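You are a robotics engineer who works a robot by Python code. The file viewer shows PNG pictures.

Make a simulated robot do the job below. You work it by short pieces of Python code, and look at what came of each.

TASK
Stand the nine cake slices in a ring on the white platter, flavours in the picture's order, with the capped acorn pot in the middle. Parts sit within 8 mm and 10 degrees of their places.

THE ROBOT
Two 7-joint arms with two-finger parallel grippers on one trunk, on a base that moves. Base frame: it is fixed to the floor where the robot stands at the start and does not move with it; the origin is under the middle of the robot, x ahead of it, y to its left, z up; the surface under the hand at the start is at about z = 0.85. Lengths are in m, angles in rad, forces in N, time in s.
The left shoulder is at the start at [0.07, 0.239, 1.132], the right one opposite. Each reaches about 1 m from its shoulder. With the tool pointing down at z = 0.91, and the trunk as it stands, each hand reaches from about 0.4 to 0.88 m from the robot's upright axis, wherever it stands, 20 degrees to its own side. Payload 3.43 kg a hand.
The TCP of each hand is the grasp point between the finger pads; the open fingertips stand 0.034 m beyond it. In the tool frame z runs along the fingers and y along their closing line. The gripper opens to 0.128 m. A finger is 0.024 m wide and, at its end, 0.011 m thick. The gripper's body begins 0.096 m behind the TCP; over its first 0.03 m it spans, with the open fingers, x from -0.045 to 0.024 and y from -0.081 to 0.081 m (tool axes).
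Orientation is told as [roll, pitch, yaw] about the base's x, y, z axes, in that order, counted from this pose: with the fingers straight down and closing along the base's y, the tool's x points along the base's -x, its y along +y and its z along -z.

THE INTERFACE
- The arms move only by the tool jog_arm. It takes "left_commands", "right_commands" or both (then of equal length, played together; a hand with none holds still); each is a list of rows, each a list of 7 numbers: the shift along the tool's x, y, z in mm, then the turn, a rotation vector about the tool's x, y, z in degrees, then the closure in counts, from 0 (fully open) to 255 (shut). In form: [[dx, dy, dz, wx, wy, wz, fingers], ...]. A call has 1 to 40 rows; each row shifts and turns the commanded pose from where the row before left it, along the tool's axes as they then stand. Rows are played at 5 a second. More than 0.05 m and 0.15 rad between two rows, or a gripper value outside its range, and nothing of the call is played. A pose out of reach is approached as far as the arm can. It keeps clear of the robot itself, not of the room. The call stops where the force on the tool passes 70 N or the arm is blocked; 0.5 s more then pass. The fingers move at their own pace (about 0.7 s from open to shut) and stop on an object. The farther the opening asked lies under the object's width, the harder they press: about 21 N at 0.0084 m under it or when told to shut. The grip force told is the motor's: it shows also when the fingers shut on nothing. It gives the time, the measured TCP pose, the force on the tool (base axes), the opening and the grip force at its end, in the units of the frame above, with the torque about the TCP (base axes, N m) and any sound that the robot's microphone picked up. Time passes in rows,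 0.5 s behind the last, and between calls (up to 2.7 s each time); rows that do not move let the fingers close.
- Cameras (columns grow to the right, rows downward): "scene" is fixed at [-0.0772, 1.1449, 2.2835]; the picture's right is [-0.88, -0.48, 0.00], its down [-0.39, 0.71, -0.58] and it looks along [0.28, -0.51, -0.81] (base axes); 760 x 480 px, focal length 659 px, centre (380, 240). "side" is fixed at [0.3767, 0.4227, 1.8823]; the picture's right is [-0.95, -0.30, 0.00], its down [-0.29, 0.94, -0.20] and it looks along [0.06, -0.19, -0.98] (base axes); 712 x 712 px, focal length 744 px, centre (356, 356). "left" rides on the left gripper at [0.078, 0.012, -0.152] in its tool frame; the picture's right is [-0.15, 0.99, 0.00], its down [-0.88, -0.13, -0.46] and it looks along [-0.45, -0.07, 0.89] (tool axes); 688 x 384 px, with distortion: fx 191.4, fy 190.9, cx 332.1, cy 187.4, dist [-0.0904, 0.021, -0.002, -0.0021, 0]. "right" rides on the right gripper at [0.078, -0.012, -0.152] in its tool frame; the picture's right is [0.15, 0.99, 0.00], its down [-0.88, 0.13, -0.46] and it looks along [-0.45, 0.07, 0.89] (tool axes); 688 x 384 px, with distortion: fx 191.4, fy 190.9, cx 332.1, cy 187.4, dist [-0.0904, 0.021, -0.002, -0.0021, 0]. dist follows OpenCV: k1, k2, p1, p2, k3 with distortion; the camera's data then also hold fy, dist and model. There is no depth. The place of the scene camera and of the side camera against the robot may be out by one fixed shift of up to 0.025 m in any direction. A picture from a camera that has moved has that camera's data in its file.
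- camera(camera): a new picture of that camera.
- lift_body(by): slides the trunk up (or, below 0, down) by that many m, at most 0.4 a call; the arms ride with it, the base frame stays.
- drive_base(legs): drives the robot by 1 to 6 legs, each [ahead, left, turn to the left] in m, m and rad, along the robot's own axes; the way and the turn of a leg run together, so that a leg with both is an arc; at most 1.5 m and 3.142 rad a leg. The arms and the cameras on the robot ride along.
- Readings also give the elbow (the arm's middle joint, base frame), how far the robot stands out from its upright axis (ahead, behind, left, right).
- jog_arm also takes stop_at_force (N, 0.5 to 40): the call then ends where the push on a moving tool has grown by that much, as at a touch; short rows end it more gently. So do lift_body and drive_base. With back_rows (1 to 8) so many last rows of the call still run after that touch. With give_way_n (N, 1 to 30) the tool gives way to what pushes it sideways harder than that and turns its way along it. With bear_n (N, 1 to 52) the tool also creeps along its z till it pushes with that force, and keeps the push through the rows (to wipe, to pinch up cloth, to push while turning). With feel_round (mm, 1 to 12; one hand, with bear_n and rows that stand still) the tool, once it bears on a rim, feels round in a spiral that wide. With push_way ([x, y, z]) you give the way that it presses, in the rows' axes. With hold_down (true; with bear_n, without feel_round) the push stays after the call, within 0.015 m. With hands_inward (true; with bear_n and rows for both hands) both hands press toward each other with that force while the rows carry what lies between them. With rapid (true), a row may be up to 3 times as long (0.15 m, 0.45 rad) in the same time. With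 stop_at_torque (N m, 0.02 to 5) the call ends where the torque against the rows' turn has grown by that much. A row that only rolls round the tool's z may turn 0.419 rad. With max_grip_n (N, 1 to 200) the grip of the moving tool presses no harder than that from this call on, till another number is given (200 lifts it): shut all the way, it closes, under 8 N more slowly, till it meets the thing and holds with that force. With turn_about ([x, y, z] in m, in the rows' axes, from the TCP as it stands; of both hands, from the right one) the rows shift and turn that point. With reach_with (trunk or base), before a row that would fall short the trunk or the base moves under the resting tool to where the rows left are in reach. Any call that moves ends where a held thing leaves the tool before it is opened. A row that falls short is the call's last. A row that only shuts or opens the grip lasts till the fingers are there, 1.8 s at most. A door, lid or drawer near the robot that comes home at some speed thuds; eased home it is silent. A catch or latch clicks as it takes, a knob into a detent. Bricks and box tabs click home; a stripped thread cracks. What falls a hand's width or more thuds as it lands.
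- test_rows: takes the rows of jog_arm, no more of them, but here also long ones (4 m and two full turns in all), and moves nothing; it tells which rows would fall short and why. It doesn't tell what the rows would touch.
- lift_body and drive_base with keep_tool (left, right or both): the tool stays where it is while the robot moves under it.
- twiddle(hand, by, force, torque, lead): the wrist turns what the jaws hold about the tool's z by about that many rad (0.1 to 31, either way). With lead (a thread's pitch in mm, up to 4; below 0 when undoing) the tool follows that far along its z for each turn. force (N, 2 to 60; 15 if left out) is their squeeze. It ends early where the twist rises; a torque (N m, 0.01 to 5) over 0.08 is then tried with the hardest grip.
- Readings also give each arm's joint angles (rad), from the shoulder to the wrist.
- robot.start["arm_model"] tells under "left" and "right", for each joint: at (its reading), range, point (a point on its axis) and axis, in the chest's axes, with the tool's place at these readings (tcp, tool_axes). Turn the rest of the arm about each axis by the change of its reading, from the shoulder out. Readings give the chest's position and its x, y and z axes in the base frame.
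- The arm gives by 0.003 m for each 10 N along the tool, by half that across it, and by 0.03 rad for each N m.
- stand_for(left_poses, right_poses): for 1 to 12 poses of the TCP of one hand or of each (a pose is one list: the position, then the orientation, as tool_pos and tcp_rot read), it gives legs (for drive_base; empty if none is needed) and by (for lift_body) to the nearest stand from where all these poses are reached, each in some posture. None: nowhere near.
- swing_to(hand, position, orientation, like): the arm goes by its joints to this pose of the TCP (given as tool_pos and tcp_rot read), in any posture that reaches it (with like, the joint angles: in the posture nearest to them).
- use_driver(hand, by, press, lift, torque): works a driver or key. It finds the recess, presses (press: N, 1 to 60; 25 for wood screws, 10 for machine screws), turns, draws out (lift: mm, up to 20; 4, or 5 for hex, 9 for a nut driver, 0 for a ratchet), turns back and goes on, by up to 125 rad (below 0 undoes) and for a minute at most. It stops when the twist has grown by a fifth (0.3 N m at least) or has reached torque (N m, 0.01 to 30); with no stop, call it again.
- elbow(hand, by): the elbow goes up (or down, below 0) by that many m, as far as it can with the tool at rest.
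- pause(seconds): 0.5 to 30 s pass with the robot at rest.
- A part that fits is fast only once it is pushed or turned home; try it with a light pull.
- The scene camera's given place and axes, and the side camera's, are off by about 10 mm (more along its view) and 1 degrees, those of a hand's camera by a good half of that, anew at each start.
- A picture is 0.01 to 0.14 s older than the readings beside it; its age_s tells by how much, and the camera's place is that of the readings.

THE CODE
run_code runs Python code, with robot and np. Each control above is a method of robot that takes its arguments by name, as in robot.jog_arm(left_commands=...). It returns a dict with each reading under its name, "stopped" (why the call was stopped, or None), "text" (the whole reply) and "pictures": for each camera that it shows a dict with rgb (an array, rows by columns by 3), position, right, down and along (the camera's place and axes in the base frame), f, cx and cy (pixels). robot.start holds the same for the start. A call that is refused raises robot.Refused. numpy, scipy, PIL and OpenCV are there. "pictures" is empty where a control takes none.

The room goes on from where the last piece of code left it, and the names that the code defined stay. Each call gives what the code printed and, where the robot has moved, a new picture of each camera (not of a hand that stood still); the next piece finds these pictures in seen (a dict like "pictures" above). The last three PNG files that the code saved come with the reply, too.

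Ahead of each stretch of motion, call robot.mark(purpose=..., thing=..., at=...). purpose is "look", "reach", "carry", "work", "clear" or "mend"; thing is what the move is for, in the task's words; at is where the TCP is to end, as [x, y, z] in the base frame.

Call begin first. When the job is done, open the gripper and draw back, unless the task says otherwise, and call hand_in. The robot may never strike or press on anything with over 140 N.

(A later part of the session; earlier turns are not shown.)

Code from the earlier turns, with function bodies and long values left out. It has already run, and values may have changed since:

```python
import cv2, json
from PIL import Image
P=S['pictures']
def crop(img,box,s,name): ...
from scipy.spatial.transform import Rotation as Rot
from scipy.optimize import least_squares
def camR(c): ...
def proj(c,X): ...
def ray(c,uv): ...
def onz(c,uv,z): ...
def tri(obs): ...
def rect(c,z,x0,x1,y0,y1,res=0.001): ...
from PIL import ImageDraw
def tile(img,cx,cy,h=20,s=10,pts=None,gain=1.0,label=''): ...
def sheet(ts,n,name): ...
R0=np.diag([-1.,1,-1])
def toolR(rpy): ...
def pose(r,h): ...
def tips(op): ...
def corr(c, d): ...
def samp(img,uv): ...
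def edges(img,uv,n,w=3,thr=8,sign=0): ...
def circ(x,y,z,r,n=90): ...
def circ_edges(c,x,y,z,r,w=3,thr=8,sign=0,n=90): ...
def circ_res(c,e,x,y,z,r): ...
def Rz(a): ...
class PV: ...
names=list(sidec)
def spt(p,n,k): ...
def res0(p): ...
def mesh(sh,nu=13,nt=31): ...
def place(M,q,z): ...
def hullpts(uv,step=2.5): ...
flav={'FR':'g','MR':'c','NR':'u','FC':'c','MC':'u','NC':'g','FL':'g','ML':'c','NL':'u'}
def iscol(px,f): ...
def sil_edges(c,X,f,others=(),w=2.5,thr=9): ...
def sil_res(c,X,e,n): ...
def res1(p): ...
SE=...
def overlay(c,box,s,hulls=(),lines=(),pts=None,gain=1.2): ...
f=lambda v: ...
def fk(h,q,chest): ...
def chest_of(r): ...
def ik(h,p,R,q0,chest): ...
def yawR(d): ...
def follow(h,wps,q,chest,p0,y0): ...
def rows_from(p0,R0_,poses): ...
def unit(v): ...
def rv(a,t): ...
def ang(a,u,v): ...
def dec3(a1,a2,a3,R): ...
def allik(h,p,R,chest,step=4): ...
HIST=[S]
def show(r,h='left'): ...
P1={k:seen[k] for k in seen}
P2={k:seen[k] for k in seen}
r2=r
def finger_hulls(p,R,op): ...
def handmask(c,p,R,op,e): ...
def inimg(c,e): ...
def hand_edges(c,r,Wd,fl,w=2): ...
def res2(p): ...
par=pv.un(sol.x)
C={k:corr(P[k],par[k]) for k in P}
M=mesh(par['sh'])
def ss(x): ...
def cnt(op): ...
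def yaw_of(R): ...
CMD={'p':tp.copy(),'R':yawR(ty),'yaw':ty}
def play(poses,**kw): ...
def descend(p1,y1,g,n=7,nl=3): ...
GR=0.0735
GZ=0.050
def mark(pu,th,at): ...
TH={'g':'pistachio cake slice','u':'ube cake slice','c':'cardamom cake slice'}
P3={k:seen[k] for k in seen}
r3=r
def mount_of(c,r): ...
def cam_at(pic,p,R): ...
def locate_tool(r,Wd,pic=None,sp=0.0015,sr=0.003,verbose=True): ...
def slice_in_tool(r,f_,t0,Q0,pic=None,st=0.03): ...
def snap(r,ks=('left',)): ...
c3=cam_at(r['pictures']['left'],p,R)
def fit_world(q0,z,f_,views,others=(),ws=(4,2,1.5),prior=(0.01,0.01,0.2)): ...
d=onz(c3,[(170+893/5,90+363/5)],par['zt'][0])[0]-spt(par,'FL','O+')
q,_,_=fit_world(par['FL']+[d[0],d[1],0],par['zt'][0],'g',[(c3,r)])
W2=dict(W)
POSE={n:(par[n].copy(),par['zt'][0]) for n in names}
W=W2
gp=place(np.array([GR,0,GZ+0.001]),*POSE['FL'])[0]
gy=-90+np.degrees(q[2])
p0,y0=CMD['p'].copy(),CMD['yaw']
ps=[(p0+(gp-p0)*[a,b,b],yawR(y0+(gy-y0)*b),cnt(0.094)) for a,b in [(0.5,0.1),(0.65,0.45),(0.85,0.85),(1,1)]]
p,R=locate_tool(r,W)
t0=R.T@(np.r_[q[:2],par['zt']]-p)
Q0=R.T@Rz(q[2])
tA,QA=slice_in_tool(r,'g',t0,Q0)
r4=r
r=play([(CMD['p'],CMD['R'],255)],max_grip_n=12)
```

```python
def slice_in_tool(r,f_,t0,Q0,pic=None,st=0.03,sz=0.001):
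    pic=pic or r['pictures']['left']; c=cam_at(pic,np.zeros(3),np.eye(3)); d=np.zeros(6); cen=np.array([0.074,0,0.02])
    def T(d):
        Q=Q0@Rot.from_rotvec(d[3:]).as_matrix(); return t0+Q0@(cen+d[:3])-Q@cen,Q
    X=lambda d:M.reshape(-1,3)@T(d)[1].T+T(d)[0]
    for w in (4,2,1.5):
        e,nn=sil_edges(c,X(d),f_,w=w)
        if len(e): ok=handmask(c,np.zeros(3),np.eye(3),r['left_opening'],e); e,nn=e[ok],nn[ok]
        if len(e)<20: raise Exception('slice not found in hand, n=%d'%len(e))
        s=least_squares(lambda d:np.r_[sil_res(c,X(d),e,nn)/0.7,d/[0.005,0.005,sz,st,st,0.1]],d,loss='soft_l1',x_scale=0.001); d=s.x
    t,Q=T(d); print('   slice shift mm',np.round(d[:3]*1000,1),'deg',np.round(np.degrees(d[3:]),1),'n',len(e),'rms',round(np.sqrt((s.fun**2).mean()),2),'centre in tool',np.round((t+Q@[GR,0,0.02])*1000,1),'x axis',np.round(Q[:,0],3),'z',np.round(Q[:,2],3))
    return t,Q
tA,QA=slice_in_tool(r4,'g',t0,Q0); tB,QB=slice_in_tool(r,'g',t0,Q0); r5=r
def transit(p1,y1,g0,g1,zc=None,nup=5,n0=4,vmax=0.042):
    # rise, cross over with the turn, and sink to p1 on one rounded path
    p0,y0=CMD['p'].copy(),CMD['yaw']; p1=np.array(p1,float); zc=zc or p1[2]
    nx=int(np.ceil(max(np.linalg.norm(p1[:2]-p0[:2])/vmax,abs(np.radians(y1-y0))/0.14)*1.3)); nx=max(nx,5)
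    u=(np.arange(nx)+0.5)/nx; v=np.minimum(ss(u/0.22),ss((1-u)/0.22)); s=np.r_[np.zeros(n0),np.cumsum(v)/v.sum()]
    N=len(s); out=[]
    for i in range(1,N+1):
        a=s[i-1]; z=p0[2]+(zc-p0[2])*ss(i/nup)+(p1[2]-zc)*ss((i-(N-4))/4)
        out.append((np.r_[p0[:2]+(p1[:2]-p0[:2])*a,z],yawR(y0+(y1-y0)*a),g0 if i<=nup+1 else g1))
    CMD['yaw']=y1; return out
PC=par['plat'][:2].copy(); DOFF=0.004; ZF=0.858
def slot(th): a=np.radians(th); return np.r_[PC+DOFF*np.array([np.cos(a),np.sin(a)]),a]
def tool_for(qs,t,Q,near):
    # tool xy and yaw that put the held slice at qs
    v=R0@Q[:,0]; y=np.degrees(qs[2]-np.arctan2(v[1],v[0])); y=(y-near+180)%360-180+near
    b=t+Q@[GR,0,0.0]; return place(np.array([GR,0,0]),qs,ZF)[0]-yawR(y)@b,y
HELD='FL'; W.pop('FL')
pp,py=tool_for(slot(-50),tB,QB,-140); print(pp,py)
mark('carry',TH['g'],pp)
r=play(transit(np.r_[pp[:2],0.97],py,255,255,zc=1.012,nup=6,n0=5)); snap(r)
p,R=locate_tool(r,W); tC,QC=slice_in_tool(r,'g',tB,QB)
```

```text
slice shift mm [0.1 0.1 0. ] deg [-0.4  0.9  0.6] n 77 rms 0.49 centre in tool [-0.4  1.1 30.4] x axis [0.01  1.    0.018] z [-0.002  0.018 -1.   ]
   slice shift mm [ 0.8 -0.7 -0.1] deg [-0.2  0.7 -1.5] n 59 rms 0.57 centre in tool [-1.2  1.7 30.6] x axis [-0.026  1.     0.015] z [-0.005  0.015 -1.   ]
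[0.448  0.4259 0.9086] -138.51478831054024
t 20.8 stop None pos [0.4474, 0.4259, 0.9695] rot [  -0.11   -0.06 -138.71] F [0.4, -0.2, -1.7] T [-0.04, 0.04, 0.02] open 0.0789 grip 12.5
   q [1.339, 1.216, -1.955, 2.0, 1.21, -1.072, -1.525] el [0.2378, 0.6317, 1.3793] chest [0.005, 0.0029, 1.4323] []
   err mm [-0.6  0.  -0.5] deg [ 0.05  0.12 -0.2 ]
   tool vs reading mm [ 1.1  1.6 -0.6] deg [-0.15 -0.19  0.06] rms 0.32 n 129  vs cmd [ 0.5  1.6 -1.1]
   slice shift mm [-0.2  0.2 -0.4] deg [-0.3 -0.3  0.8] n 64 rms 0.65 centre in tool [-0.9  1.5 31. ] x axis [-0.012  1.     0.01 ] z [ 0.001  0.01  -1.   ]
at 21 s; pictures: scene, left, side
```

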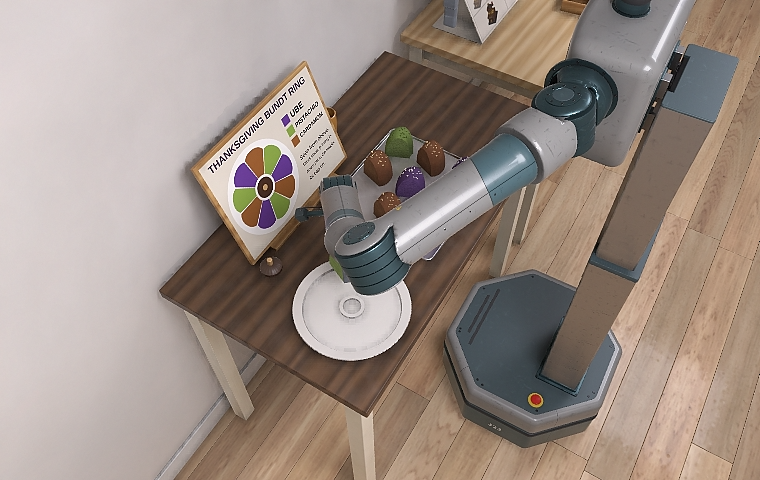

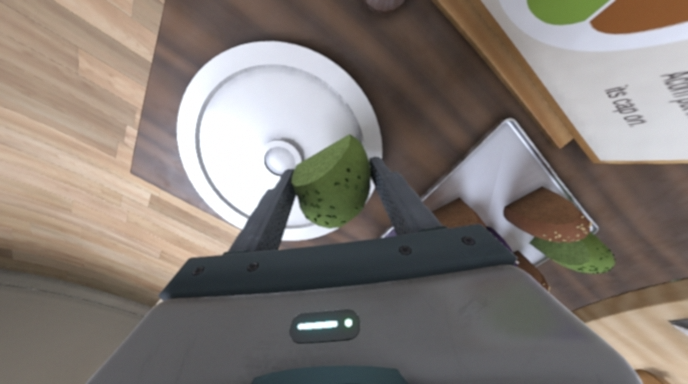

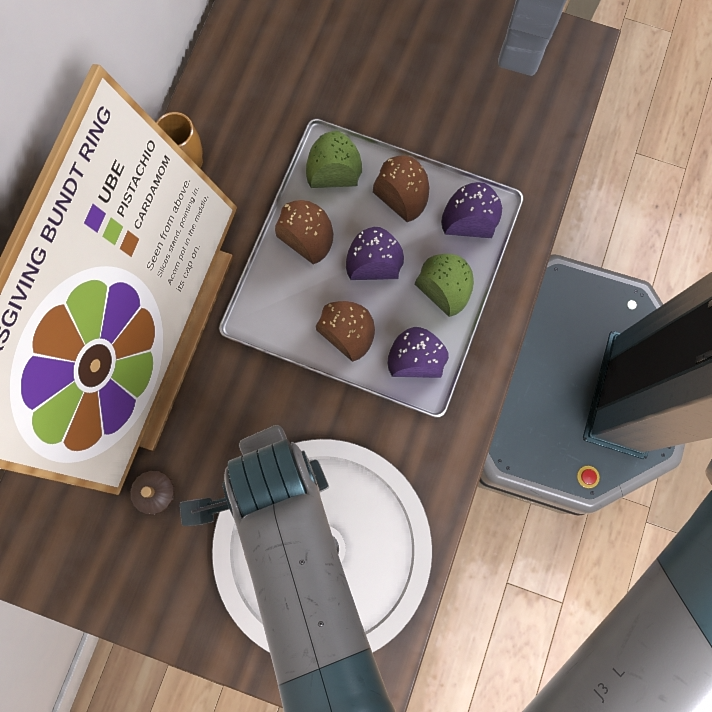

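```python
r6=r; c6=cam_at(r['pictures']['left'],p,R)
def polar(c,z,r0,r1,res=0.0002):
    a,rr=np.meshgrid(np.radians(np.arange(-180,180,0.3)),np.arange(r0,r1,res))
    X=np.c_[PC[0]+(rr*np.cos(a)).ravel(),PC[1]+(rr*np.sin(a)).ravel(),np.full(a.size,z)]
    im=samp(c['rgb'],proj(c,X).reshape(*a.shape,2)).astype('uint8')
    for g in np.arange(0,0.16,0.01):
        i=int(round((g-r0)/res))
        if 0<=i<len(im): im[i,::4]=(255,0,0) if abs(g-0.12)<1e-4 or abs(g-0.03)<1e-4 else (0,0,255)
    return im
Image.fromarray(np.vstack([polar(c,0.858,0.105,0.135) for c in (c6,C['left'],C['right'],C['side'],c3)]+[polar(c,0.858,0.012,0.042) for c in (c6,C['right'],C['scene'])])).save('a.png')
overlay(c6,(165,30,405,250),5,[M.reshape(-1,3)@(R@QC).T+p+R@tC],[circ(*par['plat']),circ(*PC,0.858,0.12),circ(*PC,0.866,0.031),circ(*PC,0.866,0.022)],gain=1.0).save('b.png')
```

```text
at 21 s; pictures: a.png, b.png
```

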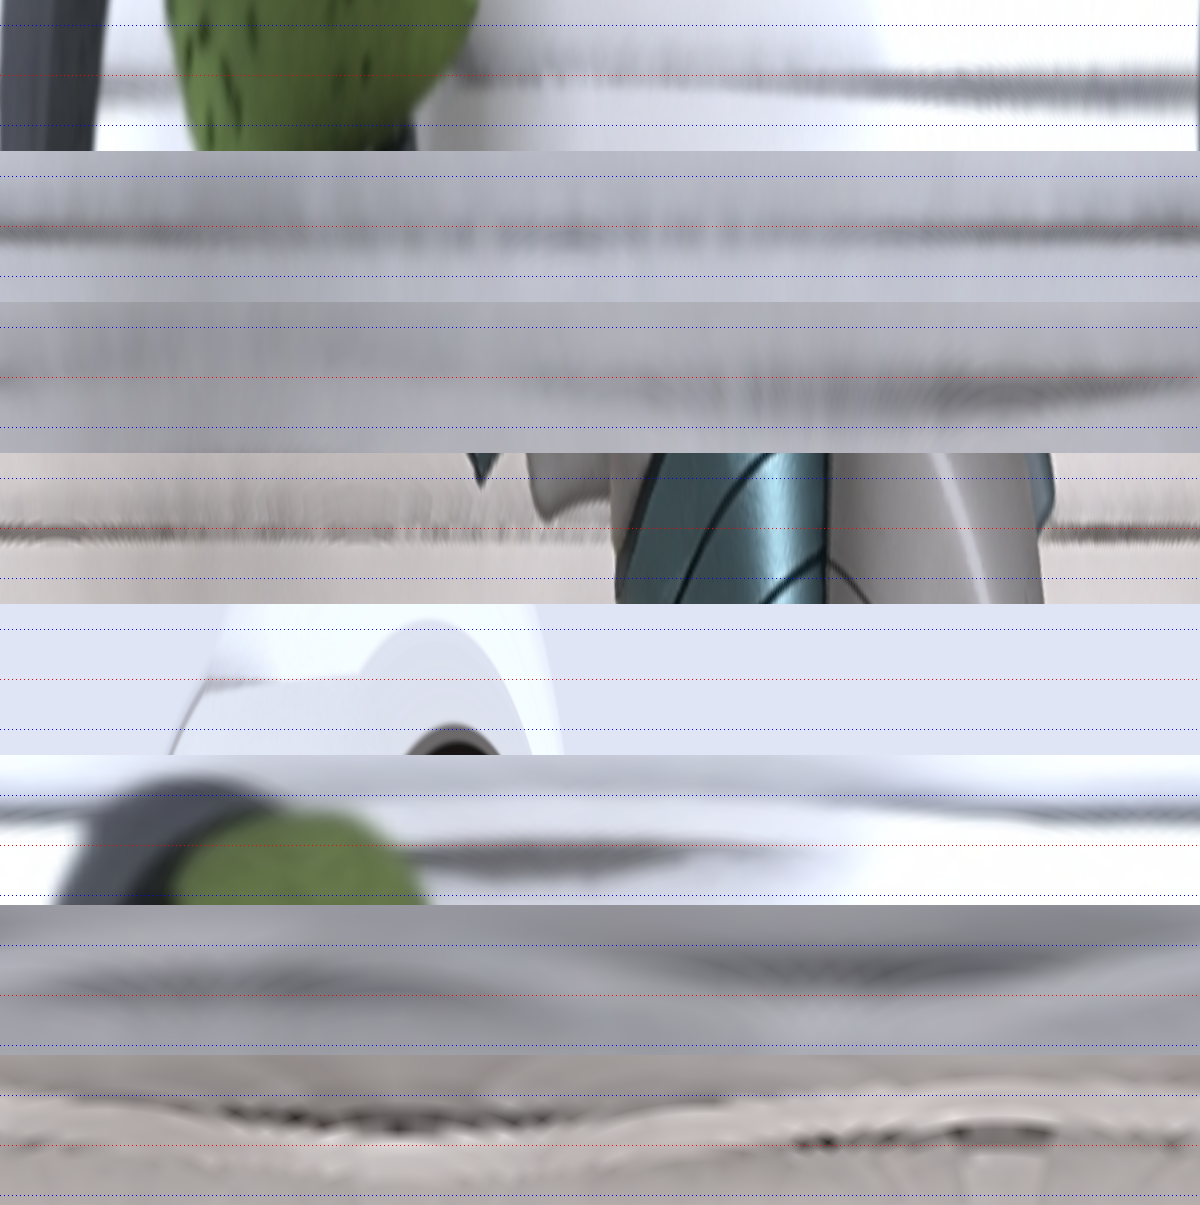

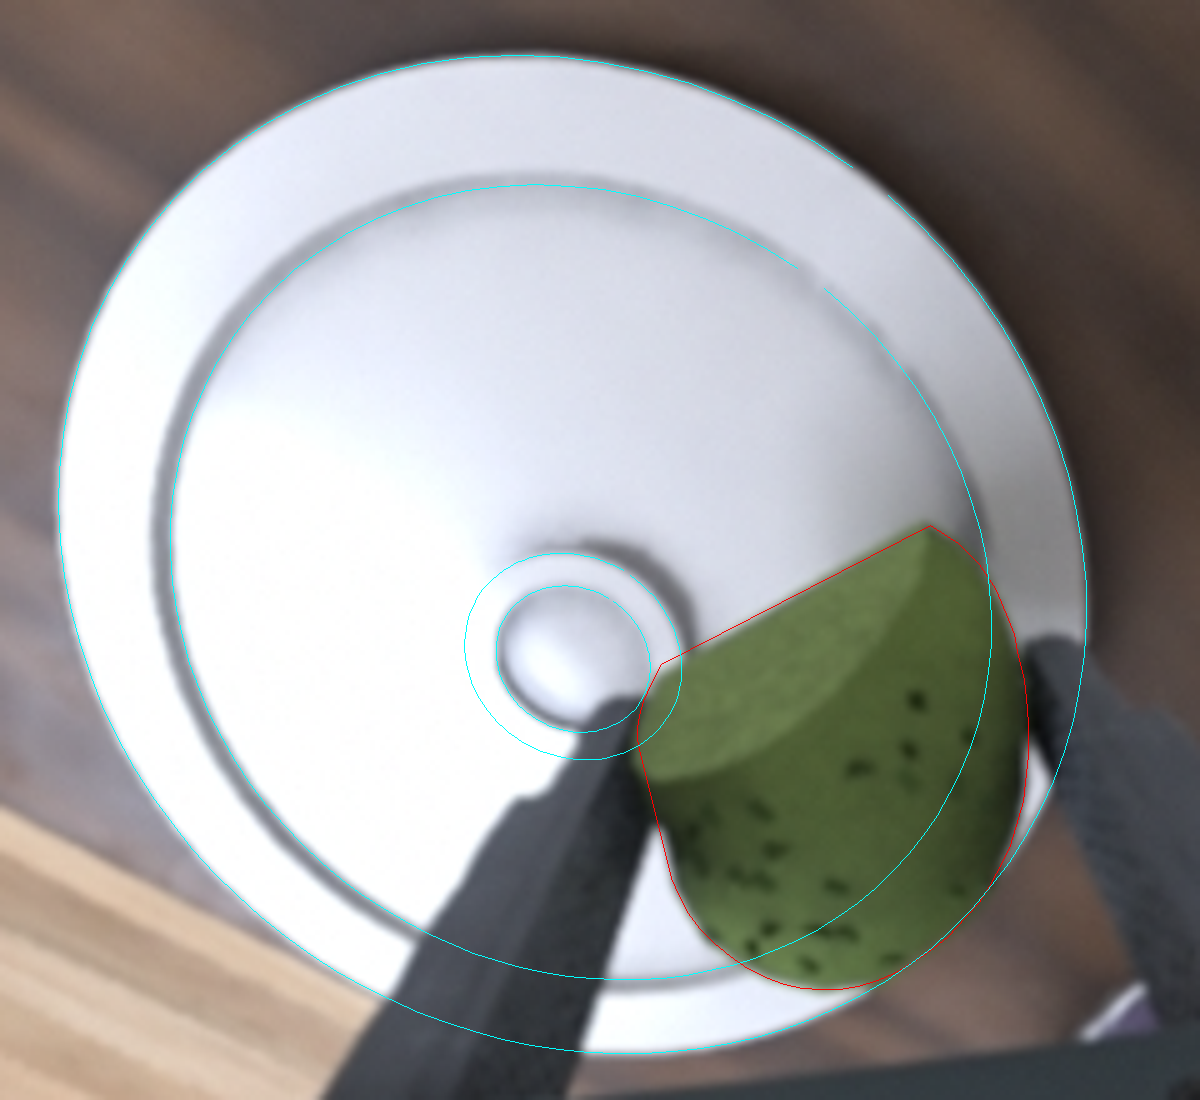

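```python
DOFF=0.0032
def aim(pt,yt,p,R,k=1.0):
    # commanded pose that brings the seen tool pose to (pt, yt)
    dy=(yaw_of(R)-CMD['yaw']+180)%360-180
    return pt-k*(p-CMD['p'])*[1,1,0], yt-dy*0.5
pt,yt=tool_for(slot(-50),tC,QC,-140); pa,ya=aim(pt,yt,p,R); print(pt,yt,pa,ya)
mark('carry',TH['g'],pa)
r=play(descend(pa+[0,0,0.005],ya,255,n=6)); snap(r); p,R=locate_tool(r,W); print((p-pt)*1000)
r=play([(CMD['p']-[0,0,0.001*i],CMD['R'],255) for i in range(1,10)],stop_at_force=2.5); snap(r); p,R=locate_tool(r,W); print((p-pt)*1000)
tD,QD=slice_in_tool(r,'g',tC,QC); print(r['text'][:300])
```

```text
[0.4475 0.4263 0.909 ] -139.32725702482168 [0.447  0.4247 0.909 ] -139.25964288213711
t 22.6 stop None pos [0.4469, 0.4252, 0.9138] rot [  -0.06   -0.29 -139.17] F [0.0, 0.4, -0.8] T [0.05, 0.01, 0.03] open 0.0789 grip 12.0
   q [1.234, 1.154, -1.969, 1.908, 1.148, -0.97, -1.515] el [0.2567, 0.6199, 1.3552] chest [0.0047, 0.0032, 1.4323] []
   err mm [-0.1  0.5 -0.2] deg [-0.14  0.25  0.09]
   tool vs reading mm [ 0.3  0.9 -0.2] deg [-0.17 -0.23 -0.15] rms 0.27 n 99  vs cmd [ 0.2  1.4 -0.3]
[-0.2801 -0.1609  4.6801]
t 24.3 stop stopped in row 6 (left hand): the force on the tool changed by as much as was asked; the commanded pose now lies on the row's line, as far along as the tool got pos [0.4474, 0.425, 0.911] rot [  -0.17   -0.29 -139.17] F [0.6, -0.6, -0.6] T [-0.01, -0.01, -0.02] open 0.0789 grip 12.1
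   q [1.225, 1.15, -1.967, 1.901, 1.143, -0.965, -1.515] el [0.2568, 0.6163, 1.3527] chest [0.005, 0.0033, 1.4322] []
   err mm [0.4 0.3 6. ] deg [-0.06  0.33  0.09]
   tool vs reading mm [-0.4  1.7 -1.4] deg [-0.27 -0.23 -0.12] rms 0.33 n 92  vs cmd [0.1 2.  4.7]
[-0.4421  0.3918  0.6891]
   slice shift mm [0.1 0.5 0.6] deg [0. 0. 1.] n 64 rms 0.55 centre in tool [-0.5  1.7 30.3] x axis [0.006 1.    0.01 ] z [ 0.    0.01 -1.  ]
time_s: 24.3
left_tool_pos: [0.4474, 0.425, 0.911]
left_tcp_rot: [-0.003, -0.005, -2.429]
left_wrist_force: [0.6, -0.6, -0.6]
left_torque: [-0.01, -0.01, -0.02]
left_opening: 0.0789
left_gripper_force: 12.1
left_joint angles: [1.225, 1.15, -1.967, 1.901, 1.143, -0.965, -1.515]
left_elbow: [0.2568, 0
at 24 s; pictures: scene, left, side
```

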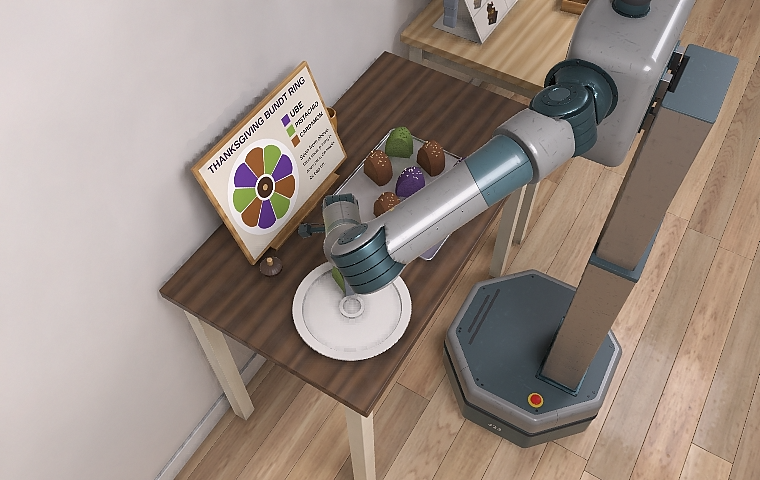

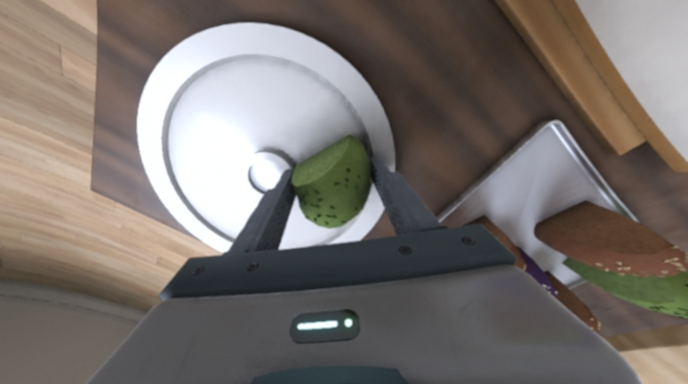

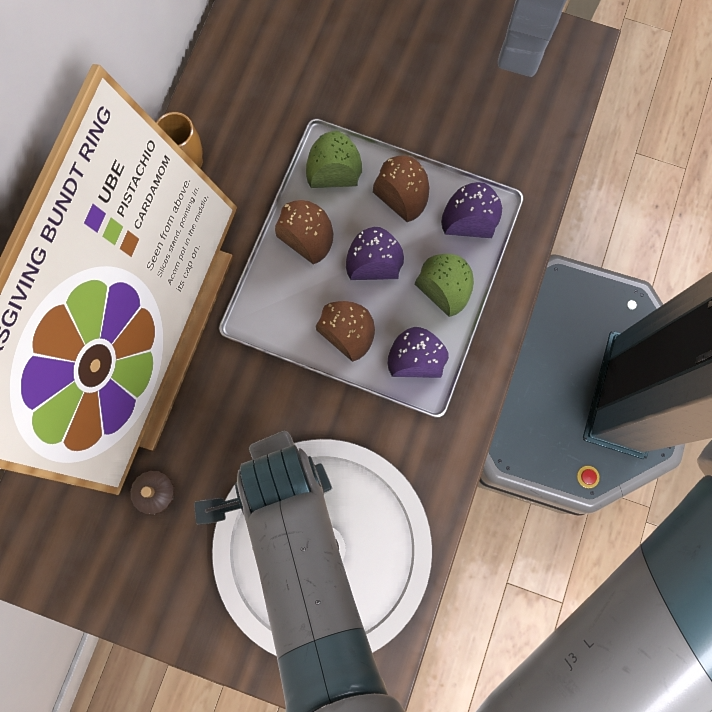

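```python
CMD['p'][2]=0.9105; ZF=0.8588
OP=cnt(0.094)
def grasp_of(n):
    q,z=POSE[n]; y=(np.degrees(q[2])+90)%180-90-90
    return place(np.array([GR,0,GZ+0.001]),q,z)[0],y
def release_and_go(th,nxt):
    global HELD
    n=HELD; mark('clear',TH[flav[n]],CMD['p'])
    r=play([(CMD['p'],CMD['R'],OP)]); snap(r)
    p,R=locate_tool(r,W); c=cam_at(r['pictures']['left'],p,R)
    q,k,e=fit_world(slot(th),ZF,flav[n],[(c,r)],[W[m] for m in W]); POSE[n]=(q,ZF); W[n]=place(M,q,ZF); HELD=None; SLOT[n]=th
    if nxt is None: return r
    gp,gy=grasp_of(nxt); mark('reach',TH[flav[nxt]],gp)
    r=play(transit(np.r_[gp[:2],0.985],gy,OP,OP,zc=1.0,nup=5,n0=4)); snap(r,('left','scene','side'))
    return r
SLOT={}
r=release_and_go(-50,'ML'); p,R=locate_tool(r,W)
c=cam_at(r['pictures']['left'],p,R)
fit_world(*POSE['ML'],'c',[(c,r)],[W[m] for m in W if m!='ML'])
fit_world(slot(-50),ZF,'g',[(corr(r['pictures']['scene'],par['scene']),None)])
```

```text
t 24.9 stop None pos [0.4467, 0.4246, 0.9098] rot [  -0.06   -0.34 -139.17] F [-1.4, -0.1, 0.7] T [-0.02, 0.03, -0.01] open 0.094 grip 0.1
   q [1.225, 1.15, -1.967, 1.899, 1.147, -0.963, -1.517] el [0.2568, 0.6163, 1.3527] chest [0.0047, 0.003, 1.4323] []
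   err mm [-0.3 -0.1 -0.7] deg [-0.18  0.3   0.09]
   tool vs reading mm [ 0.3  1.3 -0.3] deg [-0.22 -0.18 -0.14] rms 0.29 n 93  vs cmd [-0.   1.2 -1. ]
   fit [ 0.4022  0.4818 -0.9101] deg -52.1 centre moved mm [-0.3 -0.9] turn -2.1 n [66] rms 0.61
t 27.9 stop None pos [0.4605, 0.1913, 0.9833] rot [ -0.29   0.   -94.48] F [0.2, 0.2, 0.4] T [0.01, -0.04, 0.02] open 0.094 grip 0.2
   q [1.236, 0.745, -1.784, 2.103, 1.124, -1.333, -0.211] el [0.3838, 0.5079, 1.3153] chest [0.0056, 0.0011, 1.4329] []
   err mm [ 0.1 -0.3 -1.7] deg [ 0.02  0.29 -0.03]
   tool vs reading mm [-0.7  0.6 -0.1] deg [ 0.03 -0.03 -0.09] rms 0.35 n 223  vs cmd [-0.7  0.3 -1.8]
   fit [0.5337 0.1859 3.0639] deg 175.6 centre moved mm [-0.1  0.1] turn 0.0 n [71] rms 0.39
   fit [ 0.4023  0.4799 -0.8958] deg -51.3 centre moved mm [ 0.6 -2.1] turn -1.3 n [36] rms 0.92
at 28 s; pictures: scene, left, side
```

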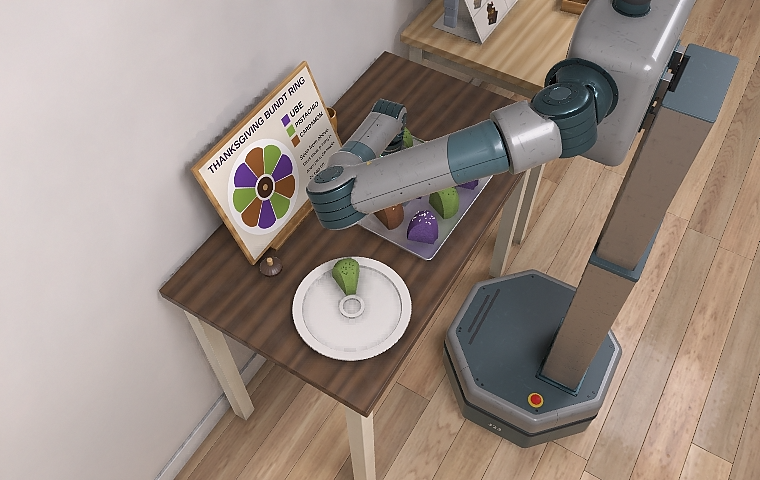

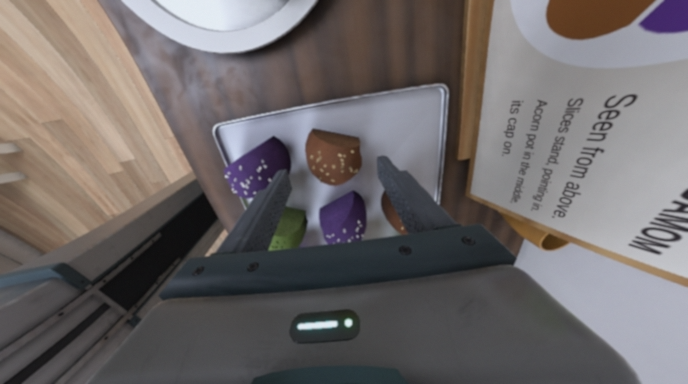

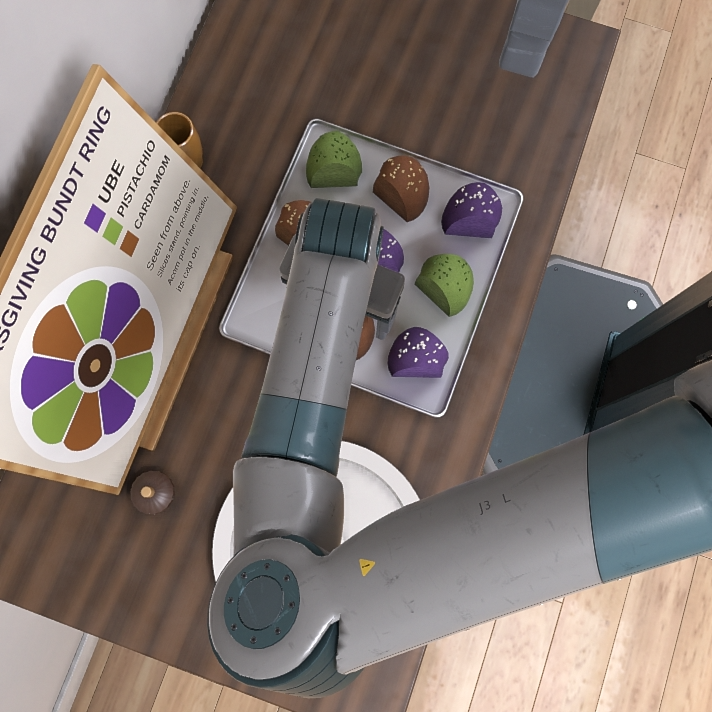

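```python
r7=HIST[-2]; r8=r
def mesh(sh,nu=13,nt=41):
    a,r0,R0,dR,H0,dH,e1,e2,q,sk,e3,sk2=sh
    u=np.linspace(-1,1,nu)[:,None]; t=np.linspace(0,np.pi,nt)[None]
    b=1-np.abs(u)**q
    ro=R0+dR*b; H=H0+dH*b
    s=np.abs(np.sin(t))**e2; cs=np.cos(t)
    r=(ro+r0)/2+(ro-r0)/2*np.sign(cs)*np.abs(cs)**np.where(cs>0,e1,e3)+sk*s+sk2*s*(1-s)*np.sign(cs)
    return np.stack([r*np.cos(a*u),r*np.sin(a*u),H*s],-1)
def sil_edges(c,X,f,others=(),w=2.5,thr=9):
    G_=X.reshape(13,-1,3); s=np.linspace(0,1,30)[:,None]
    uv=proj(c,np.vstack([X,G_[0,0]*s+G_[0,-1]*(1-s),G_[-1,0]*s+G_[-1,-1]*(1-s),((G_[1:]+G_[:-1])/2).reshape(-1,3),((G_[:,1:]+G_[:,:-1])/2).reshape(-1,3)]))
    pts,n,h=hullpts(uv,step=2)
    keep=np.linalg.norm(pts[:,None]-uv[None],axis=2); dn=((pts[:,None]-uv[None])*n[:,None]).sum(2)
    keep=((keep<2.5)&(dn<0.15)).any(1); pts,n=pts[keep],n[keep]
    e,ok=edges(c['rgb'],pts,n,w,thr)
    ok&=iscol(samp(c['rgb'],e-2.5*n),f)&~iscol(samp(c['rgb'],e+2.5*n),f)&inimg(c,e)
    D=np.linalg.norm(X.mean(0)-c['position'])
    for Y in others:
        if np.linalg.norm(Y.mean(0)-c['position'])<D:
            if ((Y-c['position'])@camR(c)[2]).min()<0.02: continue
            hh=hullpts(proj(c,Y))[2].astype('f')
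            ok&=np.array([cv2.pointPolygonTest(hh,(float(a),float(b)),True)<-2 for a,b in e])
    return e[ok],n[ok]
par['sh']=np.r_[par['sh'][:10],par['sh'][6],0.0]; M=mesh(par['sh'])
par['FL2']=np.array([0.4862,0.1657,-0.1274]); par['FLp']=POSE['FL'][0].copy(); par['bias']=np.zeros(4); par.pop('v2',None)
tray={n:n for n in names}
VIEWS=[(r2,P2['left'],dict(tray)),(r3,P3['left'],{**tray,'FL':'FL2'}),(r4,r4['pictures']['left'],{**tray,'FL':'FL2'}),(r6,r6['pictures']['left'],{n:n for n in names if n!='FL'}),(r7,r7['pictures']['left'],{**tray,'FL':'FLp'}),(r8,r8['pictures']['left'],{**tray,'FL':'FLp'})]
for i in range(len(VIEWS)): par['w%d'%i]=np.zeros(6)
zof=lambda p,k: p['zt'][0]+(0.0065 if k.endswith('p') else 0)
BI={'left':0,'right':0,'side':1,'scene':2}
def res3(p):
    r=[res0(p)]; M=mesh(p['sh']); C={k:corr(P[k],p[k]) for k in P}; Wc={}
    def Wk(k):
        if k not in Wc: Wc[k]=place(M,p[k],zof(p,k))
        return Wc[k]
    for (k,n),(e,nn) in SE.items():
        if len(e): r.append((sil_res(C[k],Wk(n),e,nn)-p['bias'][BI[k]])/0.7)
    r.append((M[-1,0,:2]-p['O'])/0.001); r.append((M[-1,-1,:2]-p['I'])/0.001); r.append(p['bias']/0.3)
    for i,(rr,pic,ks) in enumerate(VIEWS):
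        d=p['w%d'%i]; r.append(d/([0.0007]*3+[0.002]*3)); c=corr(corr(pic,p['left']),d); E,e=VE[i]
        for n,(a,b) in E.items(): r.append((sil_res(c,Wk(ks[n]),a,b)-p['bias'][0])/0.7)
        if len(e): r.append(circ_res(c,e,*p['plat'])/0.7)
    return np.concatenate(r)
import time; t_=time.time()
for it in range(2):
    C={k:corr(P[k],par[k]) for k in P}; M=mesh(par['sh']); W0={n:place(M,par[n],par['zt'][0]) for n in names}
    SE={(k,n):sil_edges(C[k] if k!='side' else corr(P1['side'],par['side']),W0[n],flav[n],[W0[m] for m in names if m!=n],w=1.5) for k in P for n in names}
    VE=[hand_edges(corr(corr(pic,par['left']),par['w%d'%i]),rr,{n:place(M,par[k],zof(par,k)) for n,k in ks.items()},flav,w=[2.5,1.5][it]) for i,(rr,pic,ks) in enumerate(VIEWS)]
    pv=PV(par); sol=least_squares(lambda x:res3(pv.un(x)),pv.x,loss='soft_l1',x_scale='jac',max_nfev=5); par=pv.un(sol.x)
for k in par: print(k,par[k])
print(time.time()-t_,np.sqrt((sol.fun**2).mean()))
M=mesh(par['sh']); ims=[]
for i,n in ((2,'FL'),(4,'FL'),(5,'ML'),(1,'FL')):
    rr,pic,ks=VIEWS[i]; c=corr(corr(pic,par['left']),par['w%d'%i]); k=ks[n]
    im=overlay(c,(275,120,395,240),6,[place(M,par[k],zof(par,k))],[place(M[j],par[k],zof(par,k)) for j in (0,-1)],gain=1.3); d=ImageDraw.Draw(im)
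    for a,b in (VE[i][0][n][0]-[275,120])*6: d.ellipse([a-2,b-2,a+2,b+2],fill=(255,255,0))
    ims.append(np.array(im))
sheet(ims,2,'a.png')
```

```text
scene [-0.0076  0.0097  0.0184  0.0041 -0.016  -0.0105]
right [0.0041 0.0012 0.0017 0.0114 0.0003 0.0017]
left [-0.0013  0.0005 -0.0024  0.0036  0.0031  0.0029]
side [ 0.0055  0.0021  0.002   0.0024 -0.0018 -0.0081]
FR [ 0.4801 -0.0394  0.0184]
MR [ 0.5202 -0.0395  3.0385]
NR [ 0.2669 -0.0174 -0.1079]
FC [0.634  0.0721 3.1237]
MC [ 0.3798  0.0805 -0.0087]
NC [0.4199 0.0768 3.0167]
FL [ 0.4936  0.1911 -0.0803]
ML [0.5335 0.1859 3.0657]
NL [ 0.2799  0.2016 -0.0529]
zt [0.8528]
I [0.0331 0.0114]
O [0.098  0.0344]
u1 [0.0752 0.0179 0.0802]
u2 [ 0.0701 -0.0131  0.0841]
u3 [ 0.0794 -0.0168  0.0804]
fw [0.0103 0.0103]
plat [0.3986 0.4829 0.8695 0.1446]
sh [ 0.3405  0.0357  0.1031  0.0102  0.0781  0.0052  1.0846  0.7848  2.624  -0.0022  0.9637 -0.0006]
FL2 [ 0.486   0.164  -0.1053]
FLp [ 0.402   0.4811 -0.9027]
bias [-0.0577  0.0831  0.0787  0.    ]
w0 [-0.     -0.     -0.0001  0.0026 -0.      0.0011]
w1 [ 0.     -0.0004  0.0004 -0.0027 -0.0015  0.0016]
w2 [ 0.0004 -0.0003  0.0001 -0.0001  0.0011 -0.0008]
w3 [-0.0005  0.0002  0.0002 -0.     -0.0003  0.001 ]
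w4 [-0.0004  0.0002  0.0003 -0.0002 -0.0006  0.0018]
w5 [-0.0007  0.0002 -0.0008  0.001  -0.0017 -0.0004]
15.485392093658447 0.39101079521410276
at 28 s; pictures: a.png
```

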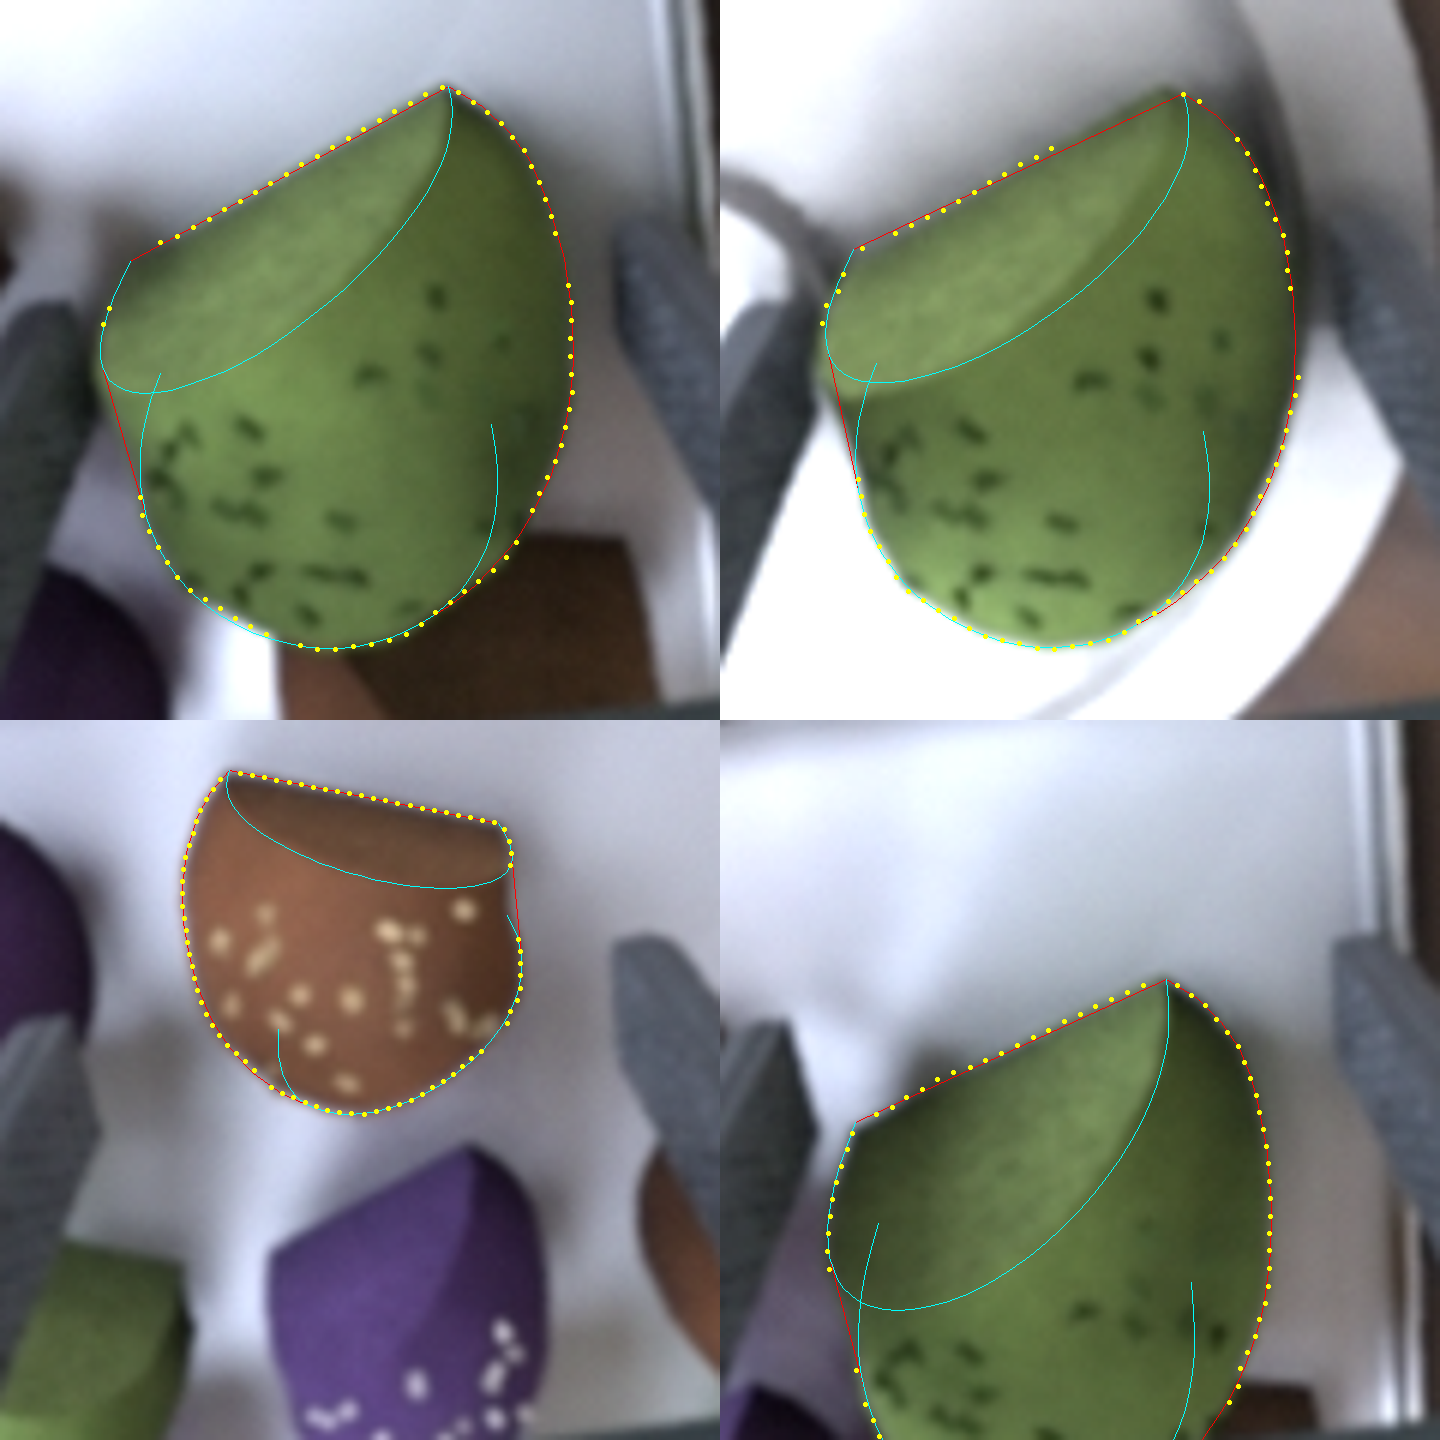

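```python
def cedges(img,uv,n,w=2):
    ts=np.arange(-w-1,w+1.01,0.25)
    pr=samp(img,uv[:,None,:]+ts[None,:,None]*n[:,None,:])
    F=samp(img,uv-(w+1.5)*n); N=samp(img,uv+(w+1.5)*n); Nn=N/(np.linalg.norm(N,axis=1)[:,None]+1e-6)
    d=F-(F*Nn).sum(1)[:,None]*Nn; L=np.linalg.norm(d,axis=1); weak=L<0.12*np.linalg.norm(F,axis=1)
    d[weak]=(F-N)[weak]; L=np.linalg.norm(d,axis=1); d/=L[:,None]+1e-6
    sg=(pr*d[:,None]).sum(2); g=-(sg[:,8:]-sg[:,:-8])/2
    tt=ts[4:-4]; k=g.argmax(1); ok=(g.max(1)>np.where(weak,8,2.0))&(k>0)&(k<len(tt)-1)
    ww=np.clip(g-0.6*g.max(1)[:,None],0,None)*(abs(tt[None]-tt[k][:,None])<2)
    t=(ww*tt).sum(1)/(ww.sum(1)+1e-9)
    return uv+t[:,None]*n,ok
def sil_edges(c,X,f,others=(),w=2.5,thr=9):
    G_=X.reshape(13,-1,3); s=np.linspace(0,1,30)[:,None]
    uv=proj(c,np.vstack([X,G_[0,0]*s+G_[0,-1]*(1-s),G_[-1,0]*s+G_[-1,-1]*(1-s),((G_[1:]+G_[:-1])/2).reshape(-1,3),((G_[:,1:]+G_[:,:-1])/2).reshape(-1,3)]))
    pts,n,h=hullpts(uv,step=2)
    keep=np.linalg.norm(pts[:,None]-uv[None],axis=2); dn=((pts[:,None]-uv[None])*n[:,None]).sum(2)
    keep=((keep<2.5)&(dn<0.15)).any(1); pts,n=pts[keep],n[keep]
    e,ok=cedges(c['rgb'],pts,n,w)
    ok&=iscol(samp(c['rgb'],e-2.5*n),f)&~iscol(samp(c['rgb'],e+2.5*n),f)&inimg(c,e)
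    D=np.linalg.norm(X.mean(0)-c['position'])
    for Y in others:
        if np.linalg.norm(Y.mean(0)-c['position'])<D:
            if ((Y-c['position'])@camR(c)[2]).min()<0.02: continue
            hh=hullpts(proj(c,Y))[2].astype('f')
            ok&=np.array([cv2.pointPolygonTest(hh,(float(a),float(b)),True)<-2 for a,b in e],bool)
    return e[ok],n[ok]
for it in range(2):
    C={k:corr(P[k],par[k]) for k in P}; M=mesh(par['sh']); W0={n:place(M,par[n],par['zt'][0]) for n in names}
    SE={(k,n):sil_edges(C[k] if k!='side' else corr(P1['side'],par['side']),W0[n],flav[n],[W0[m] for m in names if m!=n],w=2) for k in P for n in names}
    VE=[hand_edges(corr(corr(pic,par['left']),par['w%d'%i]),rr,{n:place(M,par[k],zof(par,k)) for n,k in ks.items()},flav,w=[3,2][it]) for i,(rr,pic,ks) in enumerate(VIEWS)]
    pv=PV(par); sol=least_squares(lambda x:res3(pv.un(x)),pv.x,loss='soft_l1',x_scale='jac',max_nfev=5); par=pv.un(sol.x)
for k in par: print(k,par[k])
print(np.sqrt((sol.fun**2).mean()))
M=mesh(par['sh']); ims=[]
for i,n in ((2,'FL'),(4,'FL'),(5,'ML'),(1,'FL')):
    rr,pic,ks=VIEWS[i]; c=corr(corr(pic,par['left']),par['w%d'%i]); k=ks[n]
    im=overlay(c,(275,120,395,240),6,[place(M,par[k],zof(par,k))],[place(M[j],par[k],zof(par,k)) for j in (0,-1)],gain=1.3); d=ImageDraw.Draw(im)
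    for a,b in (VE[i][0][n][0]-[275,120])*6: d.ellipse([a-2,b-2,a+2,b+2],fill=(255,255,0))
    ims.append(np.array(im))
sheet(ims,2,'a.png')
```

```text
scene [-0.0114  0.0165  0.0221  0.0085 -0.0136 -0.0078]
right [0.0039 0.002  0.0014 0.0147 0.0007 0.0056]
left [-0.0015  0.0019 -0.003   0.0055  0.002   0.0059]
side [ 0.0045  0.0037  0.0017  0.0039  0.     -0.0055]
FR [ 0.4801 -0.0394  0.0197]
MR [ 0.5168 -0.039   3.0374]
NR [ 0.2673 -0.0155 -0.1305]
FC [0.6307 0.0722 3.1267]
MC [ 0.3802  0.0808 -0.0066]
NC [0.4167 0.0774 3.014 ]
FL [ 0.4944  0.191  -0.0837]
ML [0.5306 0.1862 3.0687]
NL [ 0.2809  0.2027 -0.0599]
zt [0.855]
I [0.0314 0.0113]
O [0.096  0.0345]
u1 [0.0736 0.0176 0.0791]
u2 [ 0.0686 -0.0134  0.0829]
u3 [ 0.0778 -0.0171  0.0791]
fw [0.0104 0.0107]
plat [0.3985 0.4827 0.8713 0.1443]
sh [ 0.3465  0.0345  0.1005  0.0105  0.078   0.0055  1.0555  0.8091  2.6059 -0.0023  0.8981  0.0006]
FL2 [ 0.4864  0.1626 -0.0897]
FLp [ 0.4012  0.4784 -0.8715]
bias [-0.3488 -0.0291 -0.0721 -0.    ]
w0 [-0.0004 -0.0003  0.      0.0023 -0.0007  0.0002]
w1 [-0.0006  0.0001  0.0004 -0.0007 -0.0027  0.0023]
w2 [-0.0004 -0.0001 -0.      0.0009  0.0008  0.0002]
w3 [-0.0001  0.0002 -0.     -0.0007 -0.0004  0.0005]
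w4 [ 0.      0.0004 -0.0001 -0.0008 -0.0005  0.0017]
w5 [-0.0013  0.0001 -0.0011  0.0013 -0.0015 -0.0005]
0.5106606618392169
at 28 s; pictures: a.png
```

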